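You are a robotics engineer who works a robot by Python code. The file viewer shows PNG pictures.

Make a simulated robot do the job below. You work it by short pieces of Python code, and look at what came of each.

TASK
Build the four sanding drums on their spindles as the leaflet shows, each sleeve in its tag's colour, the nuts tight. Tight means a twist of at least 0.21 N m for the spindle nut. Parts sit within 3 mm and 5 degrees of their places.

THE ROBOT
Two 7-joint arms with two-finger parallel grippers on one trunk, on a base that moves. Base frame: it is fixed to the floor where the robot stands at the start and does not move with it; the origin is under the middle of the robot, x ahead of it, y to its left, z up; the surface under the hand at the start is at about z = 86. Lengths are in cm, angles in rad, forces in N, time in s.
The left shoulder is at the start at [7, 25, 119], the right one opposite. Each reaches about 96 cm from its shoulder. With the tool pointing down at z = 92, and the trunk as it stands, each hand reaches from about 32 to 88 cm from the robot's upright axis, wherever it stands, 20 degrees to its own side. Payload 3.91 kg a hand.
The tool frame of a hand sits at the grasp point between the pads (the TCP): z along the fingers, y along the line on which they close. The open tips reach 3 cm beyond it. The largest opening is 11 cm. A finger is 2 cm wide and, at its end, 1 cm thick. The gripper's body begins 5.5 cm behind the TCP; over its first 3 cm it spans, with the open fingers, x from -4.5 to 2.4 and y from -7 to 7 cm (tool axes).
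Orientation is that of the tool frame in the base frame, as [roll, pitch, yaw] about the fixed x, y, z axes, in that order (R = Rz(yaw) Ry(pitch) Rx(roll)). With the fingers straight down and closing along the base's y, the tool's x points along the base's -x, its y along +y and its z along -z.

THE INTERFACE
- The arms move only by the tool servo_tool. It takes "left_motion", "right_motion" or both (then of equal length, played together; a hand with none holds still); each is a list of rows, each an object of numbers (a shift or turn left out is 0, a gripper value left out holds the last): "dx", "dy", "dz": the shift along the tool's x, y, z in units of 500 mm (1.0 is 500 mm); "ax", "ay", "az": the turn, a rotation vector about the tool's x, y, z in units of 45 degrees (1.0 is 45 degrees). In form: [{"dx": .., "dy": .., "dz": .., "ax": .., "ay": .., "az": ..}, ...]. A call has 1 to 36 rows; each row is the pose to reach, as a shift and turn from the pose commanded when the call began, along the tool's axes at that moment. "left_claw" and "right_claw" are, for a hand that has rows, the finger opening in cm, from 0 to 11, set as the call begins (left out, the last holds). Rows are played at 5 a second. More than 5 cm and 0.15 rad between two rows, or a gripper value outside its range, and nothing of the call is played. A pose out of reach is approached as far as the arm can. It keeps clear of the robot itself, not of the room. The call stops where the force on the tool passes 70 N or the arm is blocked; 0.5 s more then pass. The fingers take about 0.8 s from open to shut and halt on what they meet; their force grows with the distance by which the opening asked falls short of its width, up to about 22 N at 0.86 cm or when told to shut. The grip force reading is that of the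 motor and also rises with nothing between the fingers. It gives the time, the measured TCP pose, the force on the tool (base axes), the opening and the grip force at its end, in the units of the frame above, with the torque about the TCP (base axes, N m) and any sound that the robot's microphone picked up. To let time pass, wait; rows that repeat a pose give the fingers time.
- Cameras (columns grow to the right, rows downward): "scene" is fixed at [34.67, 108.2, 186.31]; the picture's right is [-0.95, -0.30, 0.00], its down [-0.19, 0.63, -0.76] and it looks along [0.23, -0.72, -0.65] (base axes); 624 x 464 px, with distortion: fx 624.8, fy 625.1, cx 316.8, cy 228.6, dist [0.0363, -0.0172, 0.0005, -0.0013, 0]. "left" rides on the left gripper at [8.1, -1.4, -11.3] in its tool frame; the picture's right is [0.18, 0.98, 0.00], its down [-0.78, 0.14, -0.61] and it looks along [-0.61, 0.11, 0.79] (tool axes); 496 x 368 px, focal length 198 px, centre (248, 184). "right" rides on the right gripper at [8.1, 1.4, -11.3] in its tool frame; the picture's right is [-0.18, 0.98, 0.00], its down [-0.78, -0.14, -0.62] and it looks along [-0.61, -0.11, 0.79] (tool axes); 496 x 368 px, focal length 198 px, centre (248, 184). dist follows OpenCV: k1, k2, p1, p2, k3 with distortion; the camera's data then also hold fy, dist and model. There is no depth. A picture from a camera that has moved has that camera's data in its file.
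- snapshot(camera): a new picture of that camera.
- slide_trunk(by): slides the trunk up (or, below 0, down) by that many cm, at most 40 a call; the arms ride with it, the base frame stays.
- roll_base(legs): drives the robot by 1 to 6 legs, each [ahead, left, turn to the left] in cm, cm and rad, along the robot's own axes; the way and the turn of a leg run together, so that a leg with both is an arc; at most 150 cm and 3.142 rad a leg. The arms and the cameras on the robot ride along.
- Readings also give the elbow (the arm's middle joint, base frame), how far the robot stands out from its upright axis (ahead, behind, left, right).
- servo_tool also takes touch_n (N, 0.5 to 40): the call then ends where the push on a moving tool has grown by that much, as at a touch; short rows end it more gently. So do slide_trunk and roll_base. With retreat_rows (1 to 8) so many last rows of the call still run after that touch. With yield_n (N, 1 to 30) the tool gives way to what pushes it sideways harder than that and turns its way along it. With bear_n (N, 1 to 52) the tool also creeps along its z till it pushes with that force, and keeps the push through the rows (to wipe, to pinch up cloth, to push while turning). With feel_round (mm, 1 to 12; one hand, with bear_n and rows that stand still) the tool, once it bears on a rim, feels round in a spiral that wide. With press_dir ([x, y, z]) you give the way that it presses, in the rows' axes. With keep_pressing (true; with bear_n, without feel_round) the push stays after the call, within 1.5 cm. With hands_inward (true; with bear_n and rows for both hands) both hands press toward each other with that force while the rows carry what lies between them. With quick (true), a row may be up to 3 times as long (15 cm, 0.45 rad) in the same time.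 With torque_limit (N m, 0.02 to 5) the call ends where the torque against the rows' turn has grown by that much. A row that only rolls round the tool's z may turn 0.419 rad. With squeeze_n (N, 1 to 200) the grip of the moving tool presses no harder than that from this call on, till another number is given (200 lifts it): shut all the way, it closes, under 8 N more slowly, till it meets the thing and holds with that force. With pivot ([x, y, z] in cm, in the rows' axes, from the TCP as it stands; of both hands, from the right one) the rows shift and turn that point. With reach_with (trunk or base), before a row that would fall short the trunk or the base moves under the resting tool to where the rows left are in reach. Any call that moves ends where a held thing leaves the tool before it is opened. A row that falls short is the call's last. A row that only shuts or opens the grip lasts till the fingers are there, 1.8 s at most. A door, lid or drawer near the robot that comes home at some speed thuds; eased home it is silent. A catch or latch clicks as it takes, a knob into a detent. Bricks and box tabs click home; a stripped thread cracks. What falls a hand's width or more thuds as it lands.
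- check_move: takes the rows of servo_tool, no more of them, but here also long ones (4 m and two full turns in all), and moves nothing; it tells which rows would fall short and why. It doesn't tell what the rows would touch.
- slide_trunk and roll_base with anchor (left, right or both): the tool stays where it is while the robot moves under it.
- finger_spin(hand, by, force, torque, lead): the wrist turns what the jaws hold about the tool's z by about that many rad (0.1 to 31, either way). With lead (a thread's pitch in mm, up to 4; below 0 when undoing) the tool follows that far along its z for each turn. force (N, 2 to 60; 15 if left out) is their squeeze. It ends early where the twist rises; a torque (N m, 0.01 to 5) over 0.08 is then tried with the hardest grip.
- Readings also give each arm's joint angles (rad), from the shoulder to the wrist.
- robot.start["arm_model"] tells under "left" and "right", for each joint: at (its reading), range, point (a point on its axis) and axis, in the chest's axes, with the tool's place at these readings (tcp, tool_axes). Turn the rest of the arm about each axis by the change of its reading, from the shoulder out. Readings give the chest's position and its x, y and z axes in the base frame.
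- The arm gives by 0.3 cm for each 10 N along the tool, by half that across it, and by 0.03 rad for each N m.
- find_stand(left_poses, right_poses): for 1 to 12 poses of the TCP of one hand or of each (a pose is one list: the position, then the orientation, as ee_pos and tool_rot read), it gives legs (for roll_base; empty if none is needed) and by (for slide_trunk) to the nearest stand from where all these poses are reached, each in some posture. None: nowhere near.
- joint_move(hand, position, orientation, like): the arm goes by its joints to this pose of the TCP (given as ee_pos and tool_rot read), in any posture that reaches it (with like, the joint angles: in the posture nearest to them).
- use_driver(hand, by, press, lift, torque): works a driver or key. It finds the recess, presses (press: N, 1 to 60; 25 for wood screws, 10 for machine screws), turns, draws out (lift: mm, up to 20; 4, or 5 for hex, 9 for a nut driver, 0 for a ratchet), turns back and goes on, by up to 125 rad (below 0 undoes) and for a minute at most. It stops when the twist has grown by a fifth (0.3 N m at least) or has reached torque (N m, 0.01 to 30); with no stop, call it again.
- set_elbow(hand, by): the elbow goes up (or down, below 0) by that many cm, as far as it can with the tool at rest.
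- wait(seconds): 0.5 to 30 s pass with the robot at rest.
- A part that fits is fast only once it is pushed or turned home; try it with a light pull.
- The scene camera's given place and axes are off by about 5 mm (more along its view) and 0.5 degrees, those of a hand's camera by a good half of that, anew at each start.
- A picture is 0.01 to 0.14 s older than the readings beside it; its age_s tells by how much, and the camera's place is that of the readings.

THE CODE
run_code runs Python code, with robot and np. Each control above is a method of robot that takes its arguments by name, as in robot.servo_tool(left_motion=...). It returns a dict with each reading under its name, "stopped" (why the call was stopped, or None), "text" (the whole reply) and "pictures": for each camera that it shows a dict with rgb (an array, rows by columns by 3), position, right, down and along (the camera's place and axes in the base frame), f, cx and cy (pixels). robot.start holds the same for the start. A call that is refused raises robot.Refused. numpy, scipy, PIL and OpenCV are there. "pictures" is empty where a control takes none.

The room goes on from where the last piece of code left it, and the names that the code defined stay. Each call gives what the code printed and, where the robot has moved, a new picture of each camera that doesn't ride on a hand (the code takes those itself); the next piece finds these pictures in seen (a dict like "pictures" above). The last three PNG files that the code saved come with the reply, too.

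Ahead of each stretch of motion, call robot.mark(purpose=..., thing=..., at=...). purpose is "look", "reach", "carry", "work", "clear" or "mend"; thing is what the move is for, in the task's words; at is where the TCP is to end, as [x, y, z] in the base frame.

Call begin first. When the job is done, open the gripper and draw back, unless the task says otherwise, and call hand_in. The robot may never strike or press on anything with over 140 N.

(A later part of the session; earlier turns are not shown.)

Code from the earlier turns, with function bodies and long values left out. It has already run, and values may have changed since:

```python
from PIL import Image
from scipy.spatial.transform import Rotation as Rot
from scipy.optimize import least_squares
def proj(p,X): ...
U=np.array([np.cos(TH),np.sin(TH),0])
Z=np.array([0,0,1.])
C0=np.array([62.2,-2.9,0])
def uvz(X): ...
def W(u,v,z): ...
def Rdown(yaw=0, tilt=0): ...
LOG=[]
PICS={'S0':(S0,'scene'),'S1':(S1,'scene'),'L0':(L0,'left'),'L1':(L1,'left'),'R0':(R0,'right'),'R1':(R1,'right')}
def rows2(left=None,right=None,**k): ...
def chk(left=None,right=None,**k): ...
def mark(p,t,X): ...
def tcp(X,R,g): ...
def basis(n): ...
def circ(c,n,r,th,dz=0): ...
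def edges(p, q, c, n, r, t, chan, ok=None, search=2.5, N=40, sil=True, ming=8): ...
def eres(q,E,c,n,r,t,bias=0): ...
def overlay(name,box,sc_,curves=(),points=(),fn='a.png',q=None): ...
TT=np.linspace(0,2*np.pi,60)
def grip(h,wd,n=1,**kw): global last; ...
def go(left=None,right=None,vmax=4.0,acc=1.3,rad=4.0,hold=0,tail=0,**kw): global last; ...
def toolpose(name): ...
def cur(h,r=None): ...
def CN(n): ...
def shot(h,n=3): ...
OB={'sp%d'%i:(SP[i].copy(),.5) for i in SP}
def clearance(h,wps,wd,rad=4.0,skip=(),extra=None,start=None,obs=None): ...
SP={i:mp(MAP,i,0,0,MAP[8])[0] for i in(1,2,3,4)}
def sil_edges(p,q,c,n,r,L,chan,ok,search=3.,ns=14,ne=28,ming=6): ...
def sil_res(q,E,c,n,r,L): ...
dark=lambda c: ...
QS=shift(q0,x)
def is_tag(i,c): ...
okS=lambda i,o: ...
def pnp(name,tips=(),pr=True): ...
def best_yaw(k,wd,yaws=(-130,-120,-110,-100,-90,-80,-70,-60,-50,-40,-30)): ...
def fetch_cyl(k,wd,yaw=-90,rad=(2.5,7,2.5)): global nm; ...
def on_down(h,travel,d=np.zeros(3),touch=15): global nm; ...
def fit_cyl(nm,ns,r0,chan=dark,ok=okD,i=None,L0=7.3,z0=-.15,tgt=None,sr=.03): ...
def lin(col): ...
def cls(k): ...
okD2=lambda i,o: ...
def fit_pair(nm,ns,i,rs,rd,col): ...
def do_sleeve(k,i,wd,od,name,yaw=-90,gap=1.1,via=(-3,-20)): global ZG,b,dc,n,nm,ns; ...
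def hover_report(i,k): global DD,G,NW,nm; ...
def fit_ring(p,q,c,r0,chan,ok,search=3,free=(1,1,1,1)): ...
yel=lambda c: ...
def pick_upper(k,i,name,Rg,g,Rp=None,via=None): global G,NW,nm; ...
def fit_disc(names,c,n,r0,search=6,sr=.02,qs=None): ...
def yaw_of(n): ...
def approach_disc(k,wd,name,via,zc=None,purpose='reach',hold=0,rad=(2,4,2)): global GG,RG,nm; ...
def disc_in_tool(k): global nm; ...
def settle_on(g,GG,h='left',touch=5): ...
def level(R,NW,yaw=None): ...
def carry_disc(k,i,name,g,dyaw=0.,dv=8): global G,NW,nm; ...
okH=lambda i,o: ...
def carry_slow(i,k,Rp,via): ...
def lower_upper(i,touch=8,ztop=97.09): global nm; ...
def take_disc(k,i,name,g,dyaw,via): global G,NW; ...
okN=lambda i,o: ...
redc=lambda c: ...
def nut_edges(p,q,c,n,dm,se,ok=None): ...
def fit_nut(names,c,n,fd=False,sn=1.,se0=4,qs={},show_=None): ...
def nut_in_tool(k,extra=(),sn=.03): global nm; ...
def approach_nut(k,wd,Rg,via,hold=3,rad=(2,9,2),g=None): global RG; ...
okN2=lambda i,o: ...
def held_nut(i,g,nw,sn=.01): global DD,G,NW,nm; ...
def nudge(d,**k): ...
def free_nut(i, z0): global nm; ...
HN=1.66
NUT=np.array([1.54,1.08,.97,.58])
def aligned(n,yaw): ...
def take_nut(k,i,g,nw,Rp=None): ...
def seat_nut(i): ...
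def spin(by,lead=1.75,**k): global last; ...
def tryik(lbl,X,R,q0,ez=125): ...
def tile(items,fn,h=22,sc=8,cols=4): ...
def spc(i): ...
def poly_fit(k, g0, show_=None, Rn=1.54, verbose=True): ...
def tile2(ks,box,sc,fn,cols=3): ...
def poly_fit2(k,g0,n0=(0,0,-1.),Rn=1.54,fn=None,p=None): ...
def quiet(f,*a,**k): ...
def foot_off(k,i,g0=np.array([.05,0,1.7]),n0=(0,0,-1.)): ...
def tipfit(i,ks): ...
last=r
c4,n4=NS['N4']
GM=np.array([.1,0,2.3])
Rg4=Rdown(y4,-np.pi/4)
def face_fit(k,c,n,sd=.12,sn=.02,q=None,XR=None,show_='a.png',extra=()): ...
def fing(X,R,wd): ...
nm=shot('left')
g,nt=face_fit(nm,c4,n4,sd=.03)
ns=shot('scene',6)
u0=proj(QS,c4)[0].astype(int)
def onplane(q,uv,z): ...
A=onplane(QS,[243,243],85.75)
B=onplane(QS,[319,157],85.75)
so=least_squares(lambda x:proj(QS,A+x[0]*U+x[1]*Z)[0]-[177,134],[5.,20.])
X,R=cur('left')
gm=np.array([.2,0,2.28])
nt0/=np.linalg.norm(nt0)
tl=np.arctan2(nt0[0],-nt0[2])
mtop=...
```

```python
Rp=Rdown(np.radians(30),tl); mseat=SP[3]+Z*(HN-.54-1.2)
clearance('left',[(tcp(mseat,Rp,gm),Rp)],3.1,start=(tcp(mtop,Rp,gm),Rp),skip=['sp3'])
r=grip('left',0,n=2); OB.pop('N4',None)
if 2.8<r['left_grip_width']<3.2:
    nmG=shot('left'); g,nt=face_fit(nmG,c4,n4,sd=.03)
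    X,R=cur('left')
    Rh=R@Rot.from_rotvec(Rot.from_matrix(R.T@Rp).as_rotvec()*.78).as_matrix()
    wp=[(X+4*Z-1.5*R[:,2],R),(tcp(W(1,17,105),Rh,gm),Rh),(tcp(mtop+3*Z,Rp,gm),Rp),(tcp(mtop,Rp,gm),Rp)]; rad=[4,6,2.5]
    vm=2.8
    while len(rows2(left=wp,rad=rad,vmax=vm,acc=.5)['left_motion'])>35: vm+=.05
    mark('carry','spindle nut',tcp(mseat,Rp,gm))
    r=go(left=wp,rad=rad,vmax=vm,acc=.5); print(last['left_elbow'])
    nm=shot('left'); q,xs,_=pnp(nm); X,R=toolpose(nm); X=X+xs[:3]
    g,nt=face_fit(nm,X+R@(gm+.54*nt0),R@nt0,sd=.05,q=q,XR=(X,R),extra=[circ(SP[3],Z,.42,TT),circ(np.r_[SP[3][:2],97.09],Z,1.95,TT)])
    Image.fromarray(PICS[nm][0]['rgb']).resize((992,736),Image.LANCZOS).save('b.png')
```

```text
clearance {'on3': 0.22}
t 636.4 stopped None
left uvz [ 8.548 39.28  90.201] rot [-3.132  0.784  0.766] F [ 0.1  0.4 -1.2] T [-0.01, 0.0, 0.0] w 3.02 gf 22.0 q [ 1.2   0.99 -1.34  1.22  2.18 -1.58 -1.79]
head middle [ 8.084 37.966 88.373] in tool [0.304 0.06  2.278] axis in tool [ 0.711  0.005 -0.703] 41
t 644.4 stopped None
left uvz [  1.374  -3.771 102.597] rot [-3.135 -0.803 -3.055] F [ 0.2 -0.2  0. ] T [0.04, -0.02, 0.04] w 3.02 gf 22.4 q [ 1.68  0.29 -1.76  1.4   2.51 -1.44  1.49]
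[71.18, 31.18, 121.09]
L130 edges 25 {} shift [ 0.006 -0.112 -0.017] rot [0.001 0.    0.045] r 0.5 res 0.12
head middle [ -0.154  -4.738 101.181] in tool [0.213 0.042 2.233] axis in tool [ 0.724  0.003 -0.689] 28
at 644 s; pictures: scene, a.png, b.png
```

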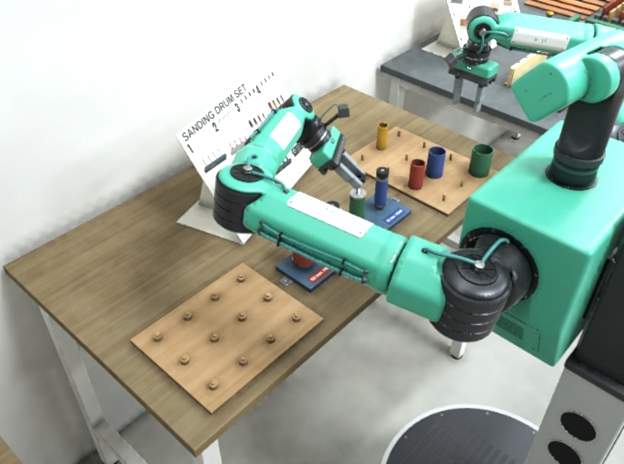

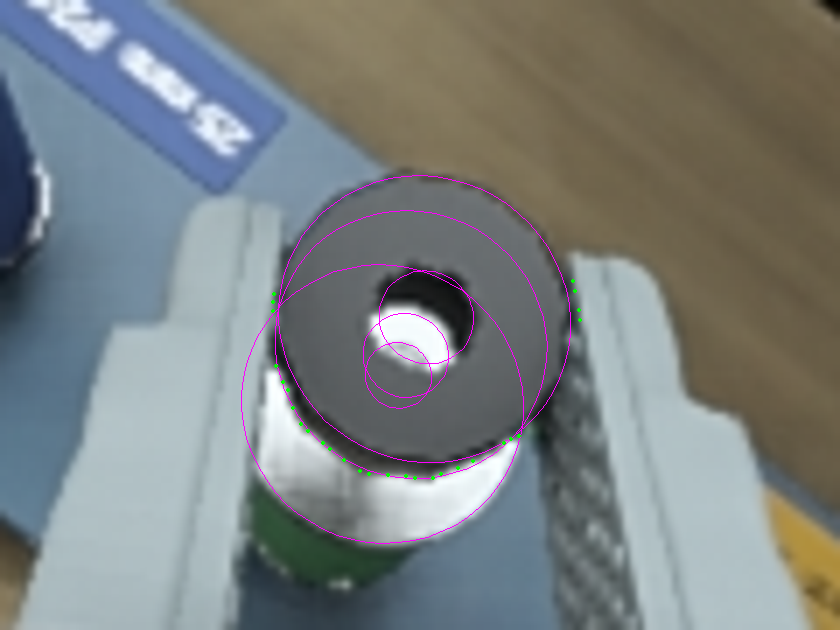

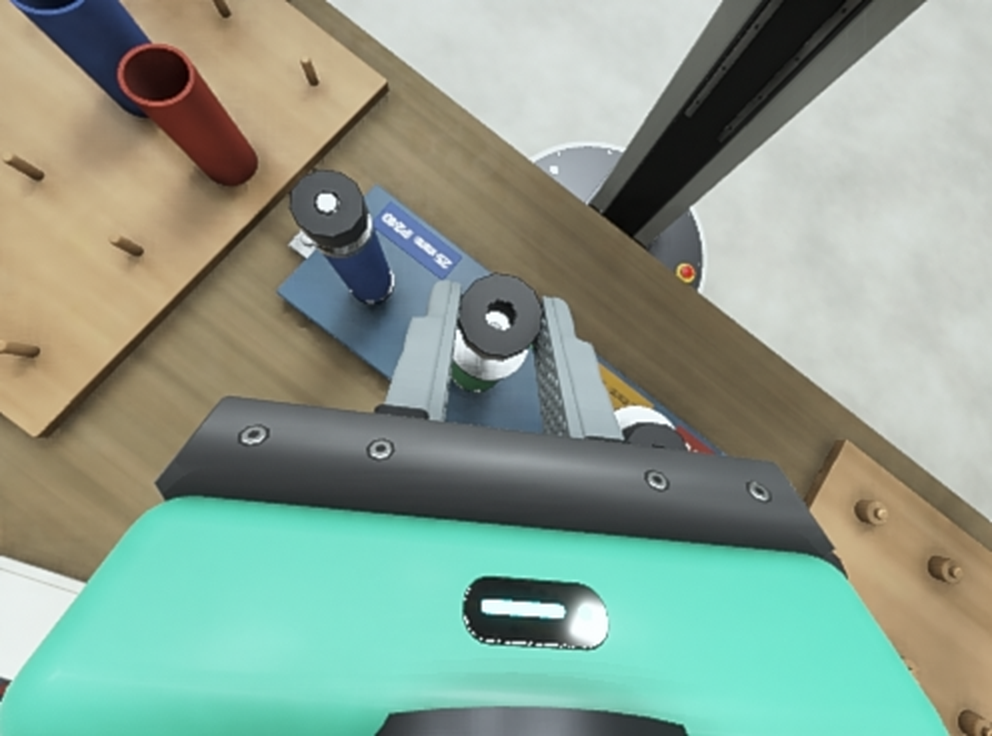

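```python
lum=lambda c:c.mean(-1)
def bore_fit(k,gm,nt,show_='a.png',i=3):
    p=PICS[k][0]; q,xs,_=quiet(pnp,k); X,R=toolpose(k); X=X+xs[:3]; a,b_,n=basis(R@nt); c=X+R@(gm+.54*nt); x=np.r_[c,0,0]; x0=x.copy()
    nn=lambda x:(n+a*x[3]+b_*x[4])/np.linalg.norm(n+a*x[3]+b_*x[4])
    for se in(3,2,1.5):
        t=x[:3]; m=nn(x)
        Eb=edges(p,q,t-m*HN,m,.52,0,lum,lambda i_,o:i_.mean()>o.mean()+50 and o.mean()<70,se,N=48,sil=False,ming=15)   # far rim, bright beyond
        Et=edges(p,q,t,m,.52,0,lambda c:-lum(c),lambda i_,o:i_.mean()<55 and o.mean()>i_.mean()+25,se,N=48,sil=False,ming=6)   # near rim, dark wall
        Et2=edges(p,q,t,m,.52,0,lum,lambda i_,o:i_.mean()>150 and 70<o.mean()<130,se,N=48,sil=False,ming=15)
        Eo=edges(p,q,t,m,1.54,0,lambda c:(c[...,2]-c[...,0])*2.,lambda i_,o:o[0]>o[2]+15 and abs(i_[0]-i_[2])<14,se,N=72,sil=False,ming=3)
        Es=edges(p,q,t,m,1.54,0,lum,lambda i_,o:80<i_.mean()<130 and o.mean()<75,se,N=72,sil=False,ming=6)
        def f(x):
            t=x[:3]; m=nn(x); d=t-x0[:3]
            return np.r_[eres(q,Eb,t-m*HN,m,.52,0)/.4,eres(q,Et,t,m,.52,0)/.4,eres(q,Et2,t,m,.52,0)/.6,eres(q,Eo,t,m,1.54,0)/.6,eres(q,Es,t,m,1.54,0)/.6,d@a/.4,d@b_/.4,d@n/.05,x[3:]/.1]
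        x=least_squares(f,x,loss='soft_l1').x
    t=x[:3]; m=nn(x); ft=t-m*HN
    print(k,[len(e) for e in(Eb,Et,Et2,Eo,Es)],'mid in tool',R.T@(t-.54*m-X),'axis',R.T@m,'foot-SP',uvz(C0+ft-SP[i]),'top-SP',uvz(C0+t-SP[i]),'lean',np.degrees(uvz(C0+m)[:2]))
    u0=proj(q,t)[0].astype(int); overlay(k,(u0[0]-32,u0[1]-26,u0[0]+32,u0[1]+38),14,[circ(t,m,1.54,TT),circ(t,m,1.54,TT,NUT[1]),circ(t,m,.52,TT),circ(t,m,.52,TT,HN),circ(SP[i],Z,.42,TT),circ(np.r_[SP[i][:2],97.09],Z,1.95,TT)],np.vstack([e[:,2:4] for e in(Eb,Et,Et2,Eo,Es)]),q=q,fn=show_)
    return R.T@(t-.54*m-X),R.T@m,ft,m
nm=shot('left',6); gm2,nt2,ft,m=bore_fit(nm,gm,nt0)
ns=shot('scene',8); u0=proj(QS,SP[3])[0].astype(int); t=ft+m*HN
overlay(ns,(u0[0]-22,u0[1]-24,u0[0]+22,u0[1]+16),20,[circ(t,m,1.54,TT),circ(t,m,1.54,TT,NUT[1]),circ(t,m,.97,TT,HN),circ(SP[3],Z,.42,TT)],q=QS,fn='b.png')
```

```text
L131 [16, 27, 19, 15, 16] mid in tool [0.199 0.035 2.312] axis [ 0.699 -0.012 -0.715] foot-SP [-0.004 -0.047  1.239] top-SP [ 0.044 -0.032  2.898] lean [1.635 0.504]
at 644 s; pictures: a.png, b.png
```

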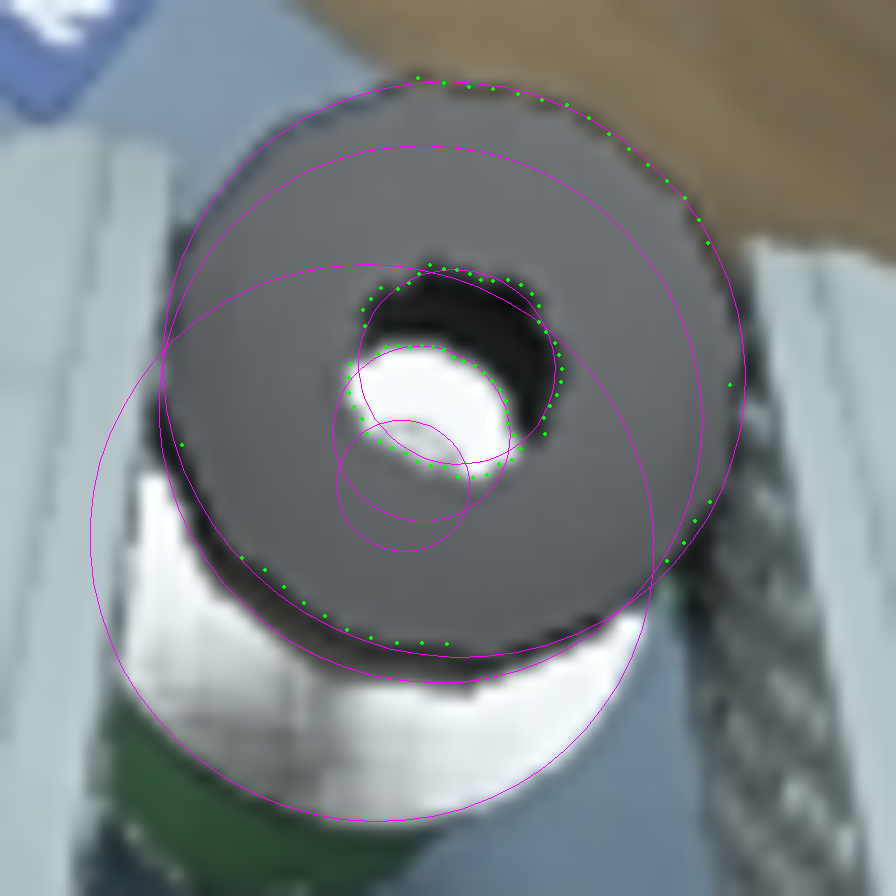

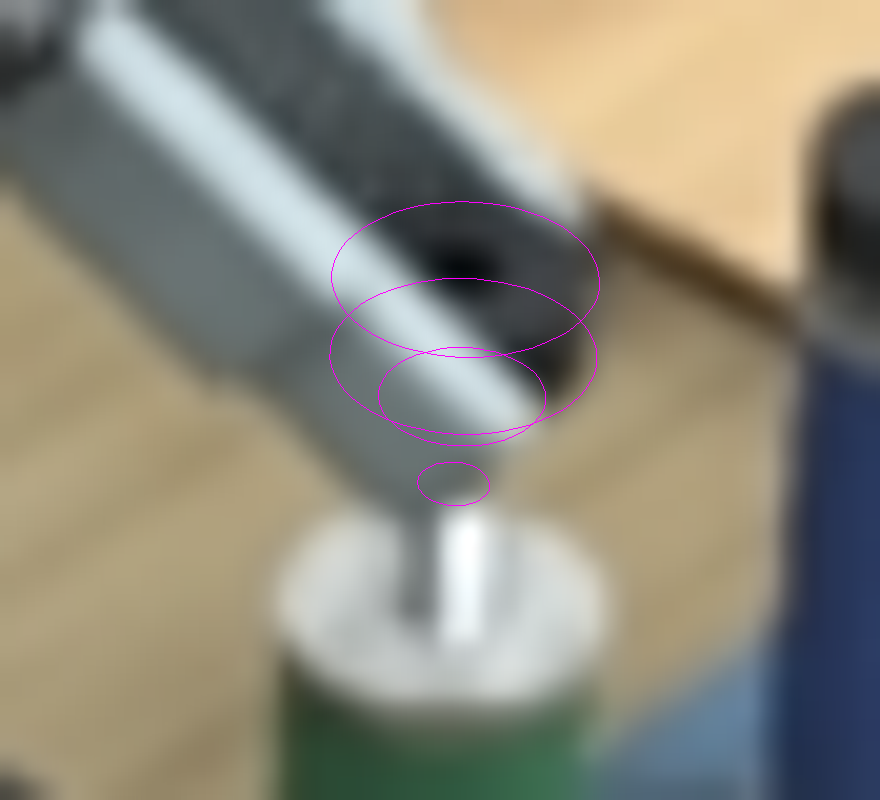

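```python
X,R=toolpose(nm); gf=gm2-nt2*(HN-.54)
ax=np.cross(m,Z); R2=Rot.from_rotvec(ax*.7).as_matrix()@R
d=SP[3]+.35*Z-ft
Xc,Rc=cur('left'); Rt=Rc@R.T@R2
r=go(left=[(Xc+Rc@gf+d-Rt@gf,Rt)],vmax=.4,acc=.25,touch_n=6)
nm=shot('left',6); gm2,nt2,ft,m=bore_fit(nm,gm2,nt2)
```

```text
t 645.4 stopped None
left uvz [  1.381  -4.009 101.726] rot [-3.134 -0.79  -3.053] F [ 0.4  0.5 -1.4] T [0.01, -0.02, 0.03] w 3.02 gf 22.4 q [ 1.67  0.29 -1.77  1.4   2.49 -1.43  1.49]
L133 [17, 29, 6, 13, 19] mid in tool [0.176 0.051 2.353] axis [ 0.7   -0.007 -0.714] foot-SP [-0.025  0.023  0.252] top-SP [-0.003  0.033  1.912] lean [0.75  0.357]
at 645 s; pictures: scene, a.png
```

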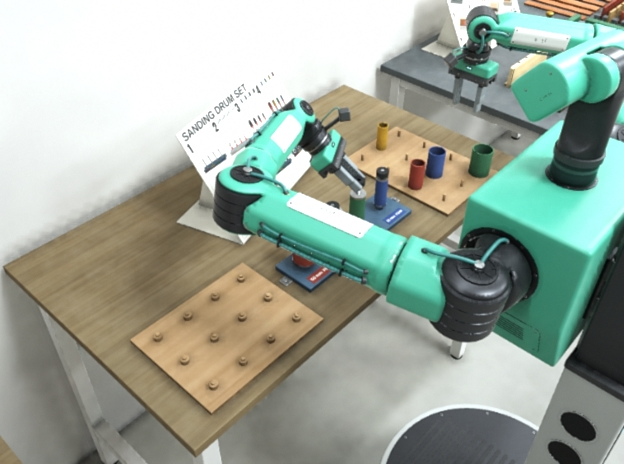

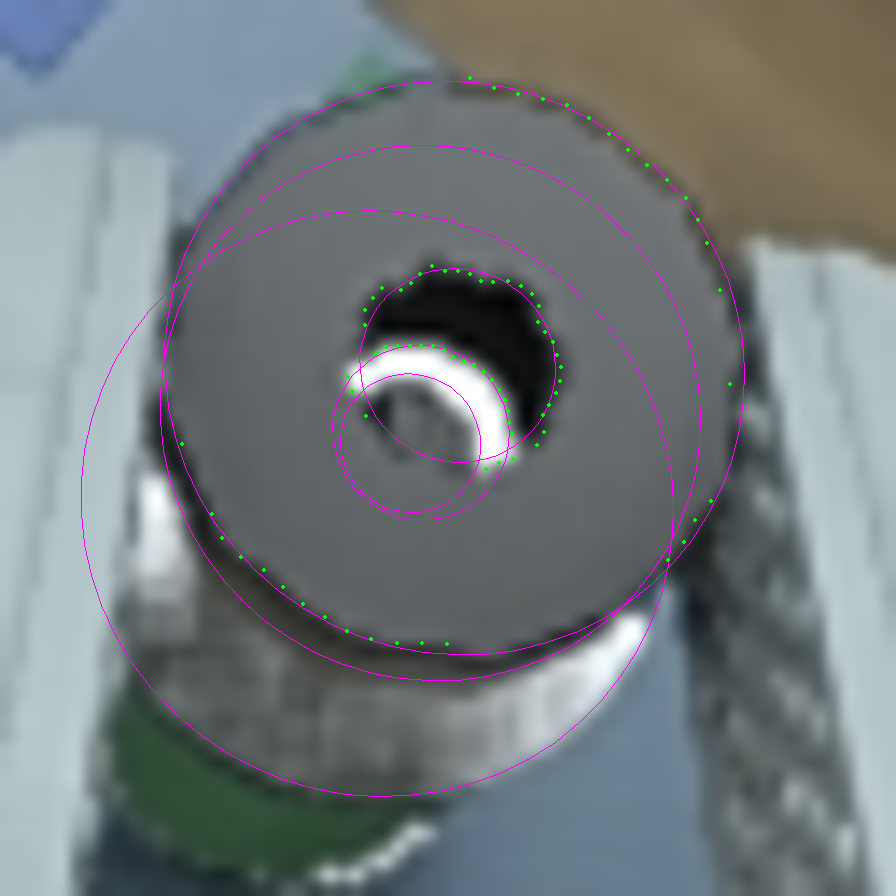

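```python
X,R=cur('left'); d=SP[3]-ft
r=go(left=[(X+np.r_[d[:2],-1.65],R)],vmax=.2,acc=.2,touch_n=6)
nm=shot('left',6); gm3,nt3,ft,m=bore_fit(nm,gm2,nt2)
```

```text
t 647.8 stopped None
left uvz [  1.349  -3.872 100.113] rot [-3.134 -0.789 -3.053] F [-3.2 -2.1  0.4] T [-0.03, 0.05, 0.02] w 3.01 gf 21.8 q [ 1.65  0.29 -1.78  1.4   2.47 -1.41  1.48]
L134 [21, 20, 21, 5, 27] mid in tool [0.179 0.085 2.545] axis [ 0.598 -0.052 -0.8  ] foot-SP [-0.349 -0.086 -1.466] top-SP [-0.101 -0.03   0.174] lean [8.586 1.932]
at 648 s; pictures: scene, a.png
```

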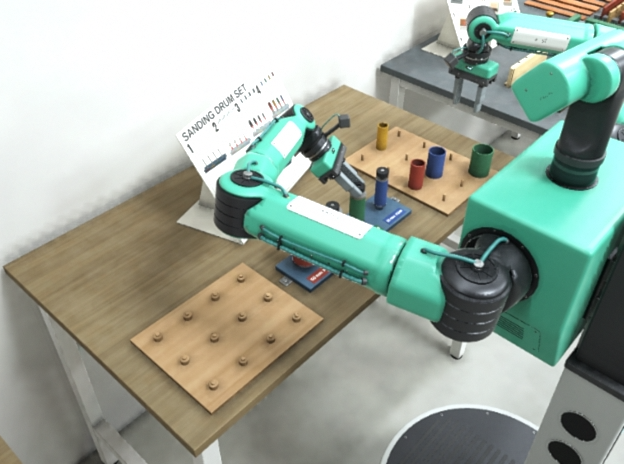

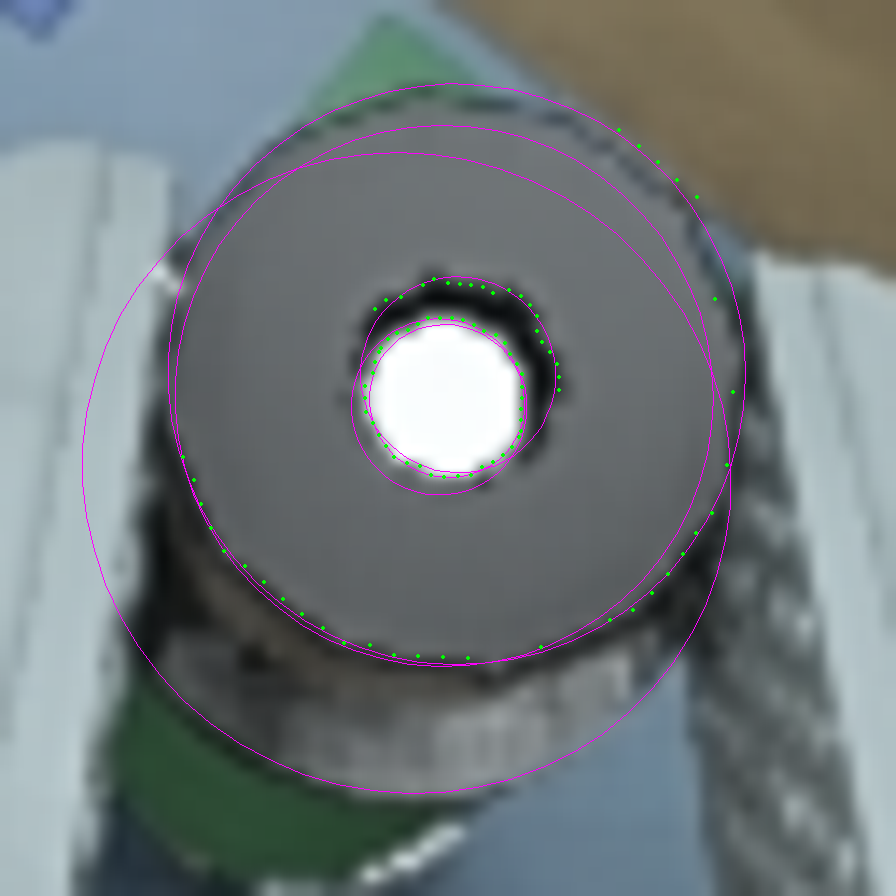

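```python
X,R=toolpose(nm); q,xs,_=quiet(pnp,nm); print(xs[:3])
Xc,Rc=cur('left'); Rv=Rdown(np.radians(30),0); piv=np.r_[SP[3][:2],98.75]-xs[:3]+(Xc-X)
g0=Rc.T@(piv-Xc); g1=np.array([0,0,101.15-98.75]); print(g0,g1)
rv=Rot.from_matrix(Rc.T@Rv).as_rotvec(); wp=[]
for s in (.25,.5,.75,1.):
    Rs=Rc@Rot.from_rotvec(rv*s).as_matrix(); wp.append((piv-Rs@(g0+(g1-g0)*s),Rs))
chk(left=wp,rad=3,vmax=3,acc=.8)
clearance('left',wp,4.75,3,extra=None,obs={**OB,'nut3':(np.r_[SP[3][:2],99.4],1.57)})
mark('reach','spindle nut',wp[-1][0])
r=go(left=wp,rad=3,vmax=3,acc=.8,hold=3,left_claw=4.75); print(last['left_elbow'])
free_nut(3,99.3)
```

```text
[-0.042  0.032 -0.038]
[0.293 0.033 2.176] [0.  0.  2.4]
every row is in reach
clearance {'sp3': 1.77, 'on3': 0.42, 'nut2': 2.9, 'nut3': 0.73}
t 651.3 stopped None
left uvz [ -0.169  -4.691 101.259] rot [-3.137  0.001 -3.055] F [-0.5  0.1  0.1] T [0.06, 0.0, -0.01] w 4.7 gf 0.1 q [ 2.01  0.15 -2.    1.72  1.97 -1.18  1.92]
[66.73, 27.65, 133.53]
L135 edges 128 {} shift [-0.137 -0.036 -0.003] rot [-0.024  0.029 -0.062] r 0.5 res 0.07
nut top [-0.282 -4.787 99.345] in tool [ 0.011 -0.056  1.912] 60
at 651 s; pictures: scene, a.png
```

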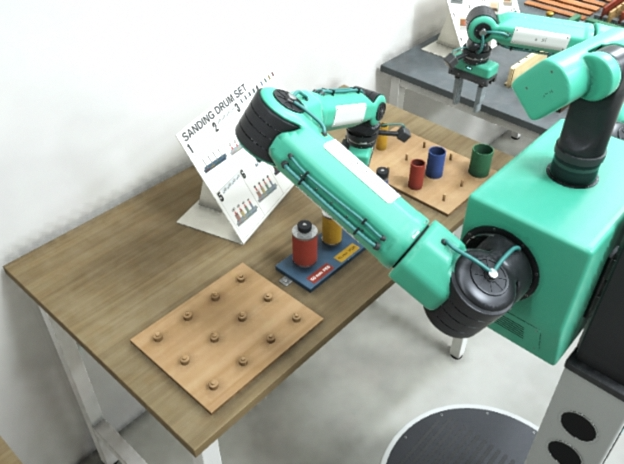

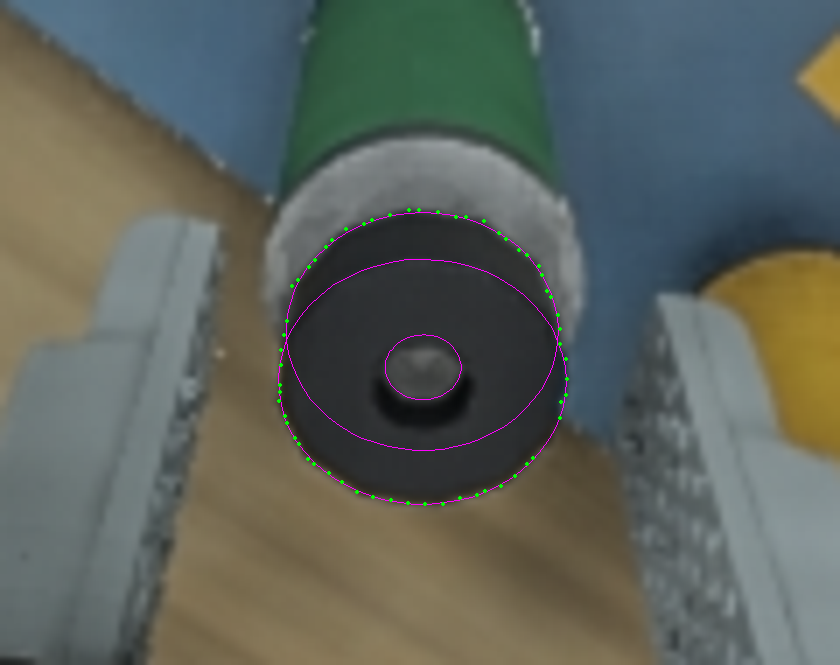

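```python
def spin2(by,force=22):
    global last
    r=robot.finger_spin(hand='left',by=by,force=force,torque=0.3,lead=1.75); last=r; LOG.append(r)
    for ln in r['text'].split('\n'):
        if not ln.startswith(('right','chest','stands','robot x','trunk')): print(ln)
    return r
mark('work','spindle nut',cur('left')[0]-.55*Z); r=spin2(30); free_nut(3,98.9)
```

```text
time: 715.5
left_ee_pos: [60.27, -7.13, 101.13]
left_tool_rot: [3.132, 0.012, 0.784]
left_contact_force: [0.0, 0.0, 0.6]
left_mean force: [-0.08, 0.54, -0.17]
left_torque: [0.04, 0.01, 0.0]
left_grip_width: 4.7
left_gripper_force: 0.1
left_joint angles: [1.311, 0.178, -1.204, 1.726, 1.347, -1.899, -0.463]
left_elbow: [69.21, 27.14, 108.35]
fingers rolled: 18.937
strokes: 8
stopped: the twist at the wrist rose to the torque asked for
L136 edges 64 {} shift [-0.071  0.069  0.012] rot [ 0.026  0.003 -0.006] r 0.5 res 0.1
nut top [-0.213 -4.72  98.718] in tool [-0.045 -0.029  2.297] 22
at 716 s; pictures: scene, a.png
```

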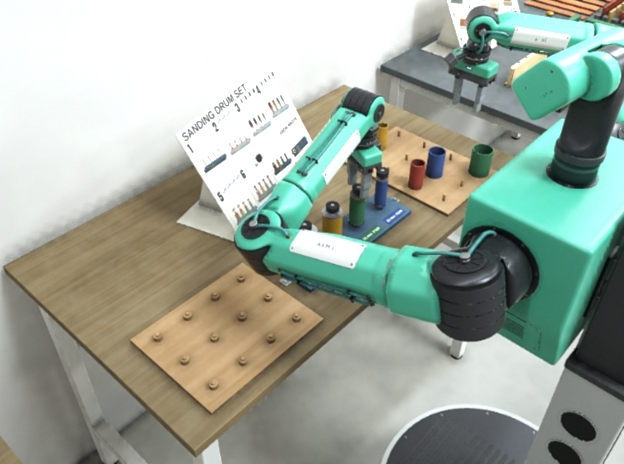

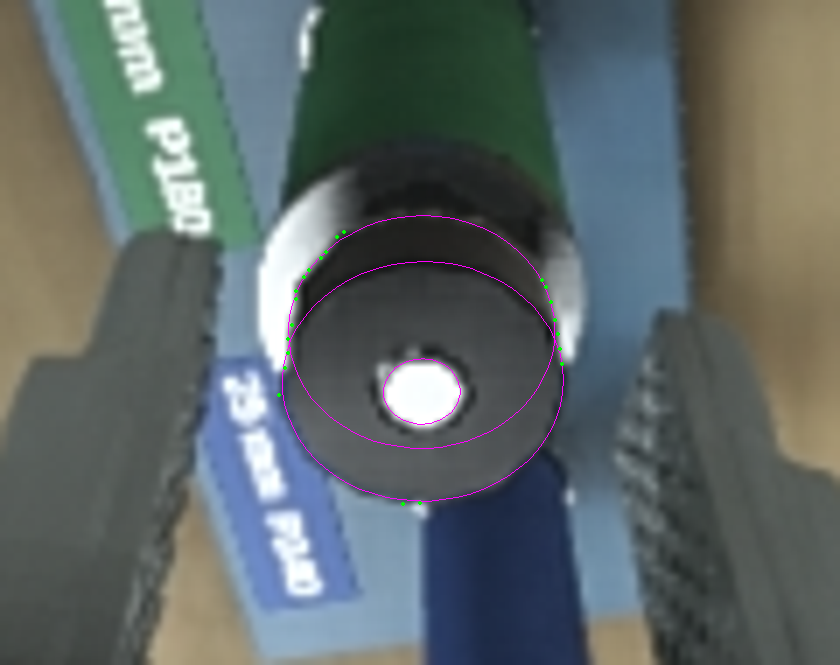

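```python
OB['nut3']=(np.r_[SP[3][:2],98.8],1.6)
X,R=cur('left'); Re=Rdown(np.radians(-70),0); Xe=W(-8,34,110)
wp=[(X+8*Z,R),(Xe,Re)]; chk(left=wp,rad=4); clearance('left',wp,4.7,4)
mark('clear','spindle nut',Xe); r=go(left=wp,rad=4,vmax=3.6,acc=1.0); print(last['left_elbow'])
ns=shot('scene',8); nm=shot('left',6)
Image.fromarray(PICS[ns][0]['rgb']).crop((260,110,520,300)).resize((1300,950),Image.LANCZOS).save('a.png')
Image.fromarray(PICS[nm][0]['rgb']).resize((1240,920),Image.LANCZOS).save('b.png')
```

```text
every row is in reach
clearance {'sp3': 1.68, 'on3': 0.92, 'nut3': 0.61}
t 720.0 stopped None
left uvz [ -8.045  33.859 110.162] rot [-3.137 -0.006  1.478] F [-0.7  1.   0. ] T [0.0, -0.03, -0.03] w 4.7 gf 0.1 q [ 1.62  1.23 -1.27  2.17  1.78 -1.85 -0.26]
[61.5, 66.02, 118.92]
at 720 s; pictures: scene, a.png, b.png
```

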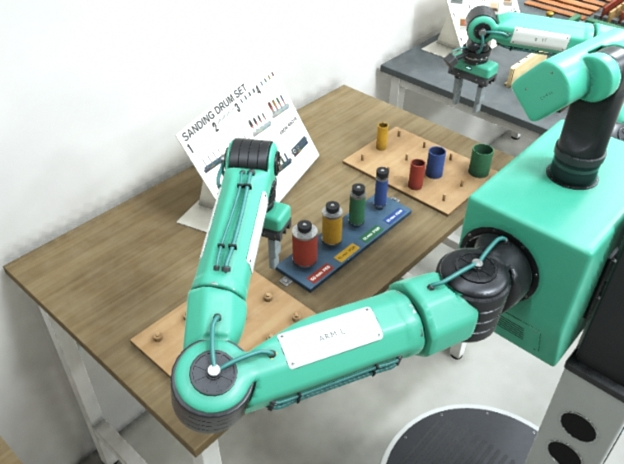

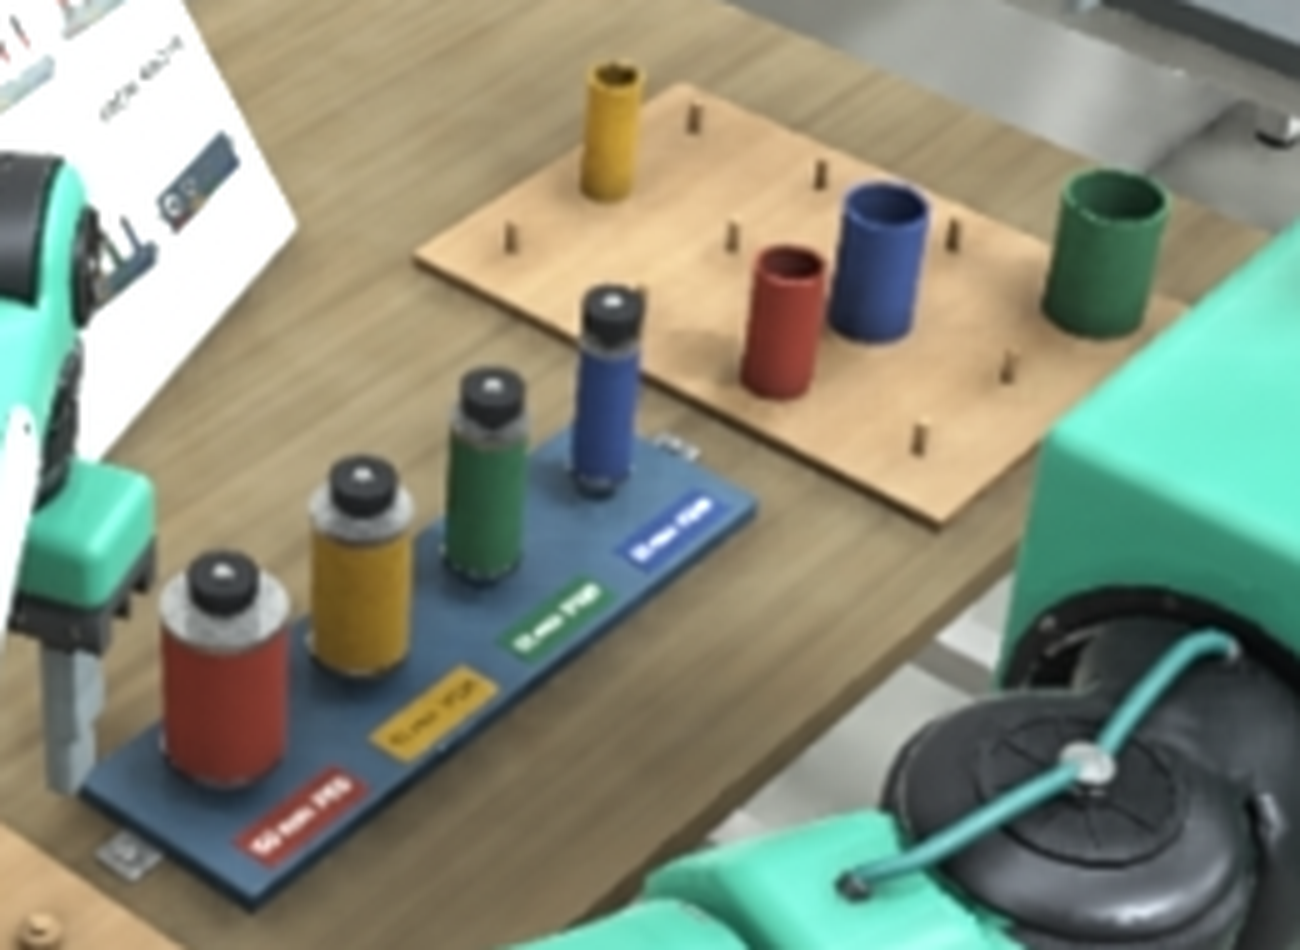

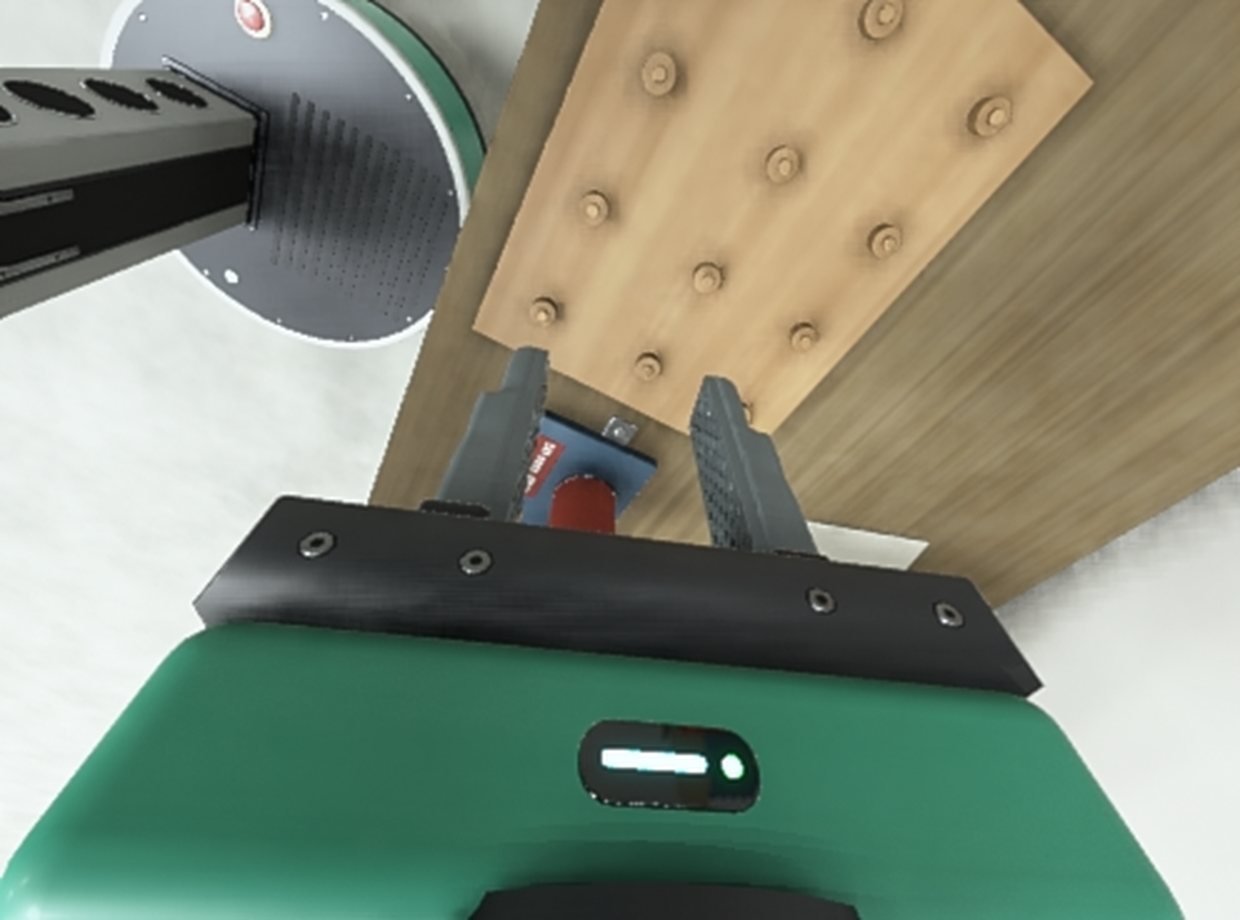

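```python
cv=[]
for i,rr in zip((1,2,3,4),(2.8,2.35,1.95,1.55)):
    cv+=[circ(np.r_[SP[i][:2],98.75],Z,1.54,TT),circ(np.r_[SP[i][:2],97.09],Z,rr,TT)]
overlay(ns,(280,155,405,280),8,cv,q=QS,fn='a.png')
a=robot.start['pictures']['scene']['rgb']; b=PICS[ns][0]['rgb']
Image.fromarray(np.vstack([a[60:420,110:540],b[60:420,110:540]])).resize((860,1440),Image.LANCZOS).save('b.png')
print([ (r['time'],r['stopped']) for r in LOG if 'fingers rolled' in r])
print([(r['time'],ln) for r in LOG for ln in r['text'].split('\n') if any(w in ln.lower() for w in('sound','heard','thud','crack','click'))])
```

```text
[(319.5, None), (383.1, 'the twist at the wrist rose to the torque asked for'), (459.1, None), (477.3, 'the twist at the wrist rose to the torque asked for'), (558.2, None), (617.0, None), (628.0, 'the twist at the wrist rose to the torque asked for'), (715.5, 'the twist at the wrist rose to the torque asked for')]
[]
at 720 s; pictures: a.png, b.png
```

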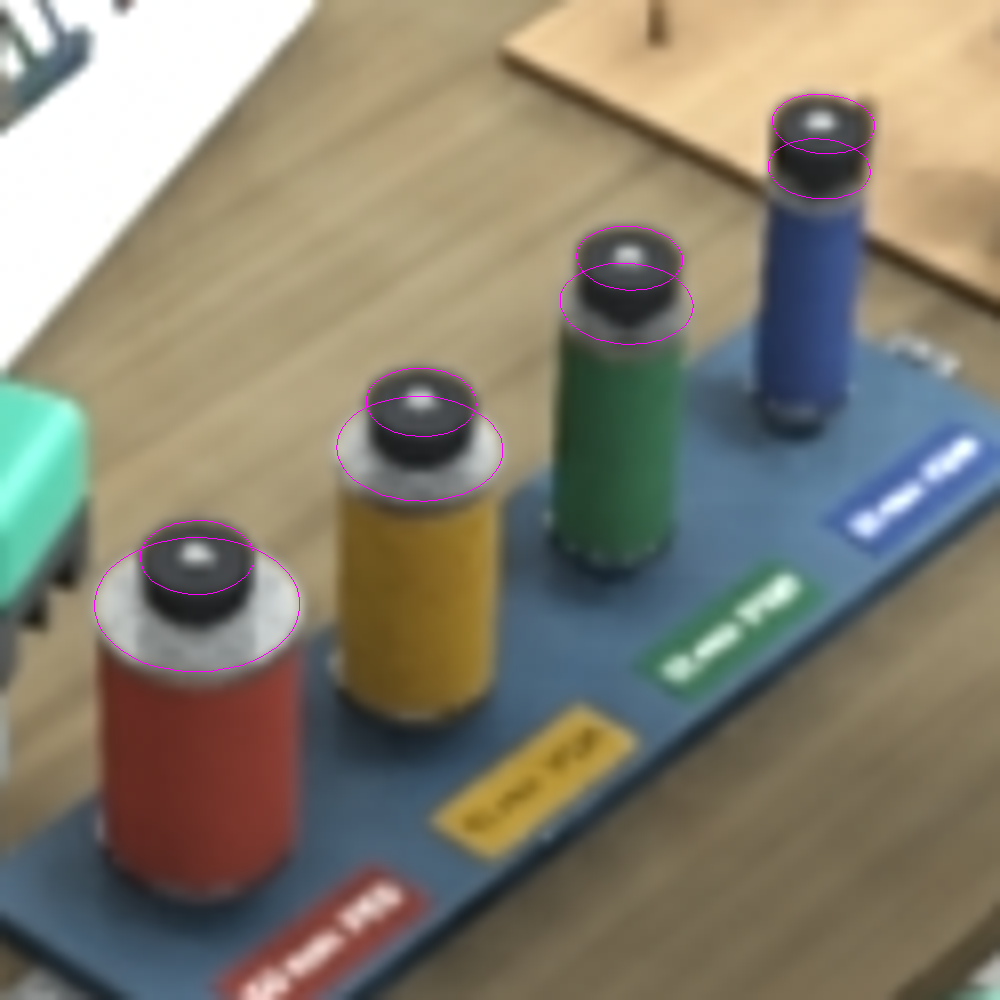

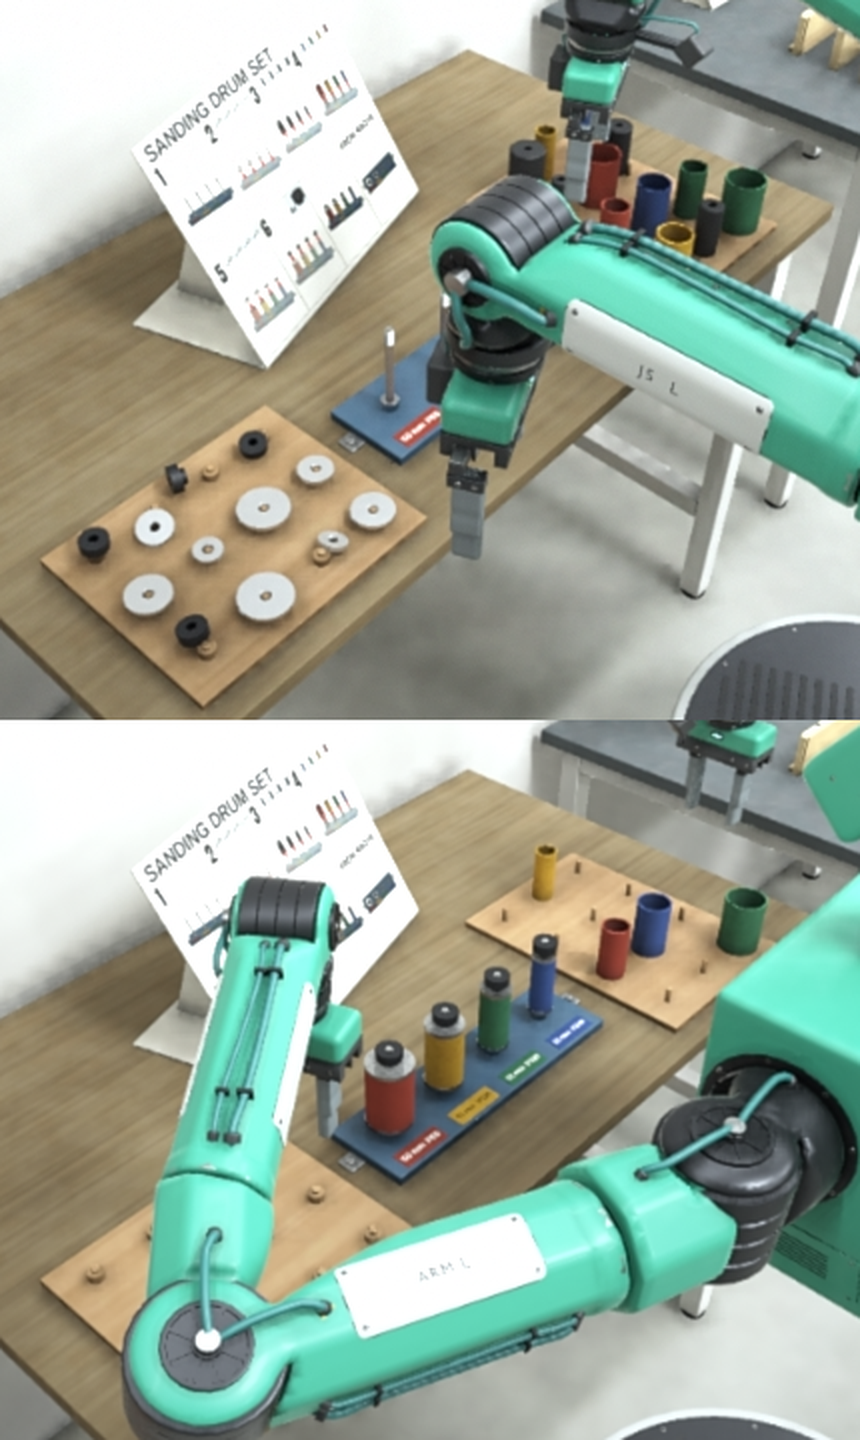

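Request:
hand_in()

```text
Handed in.
```

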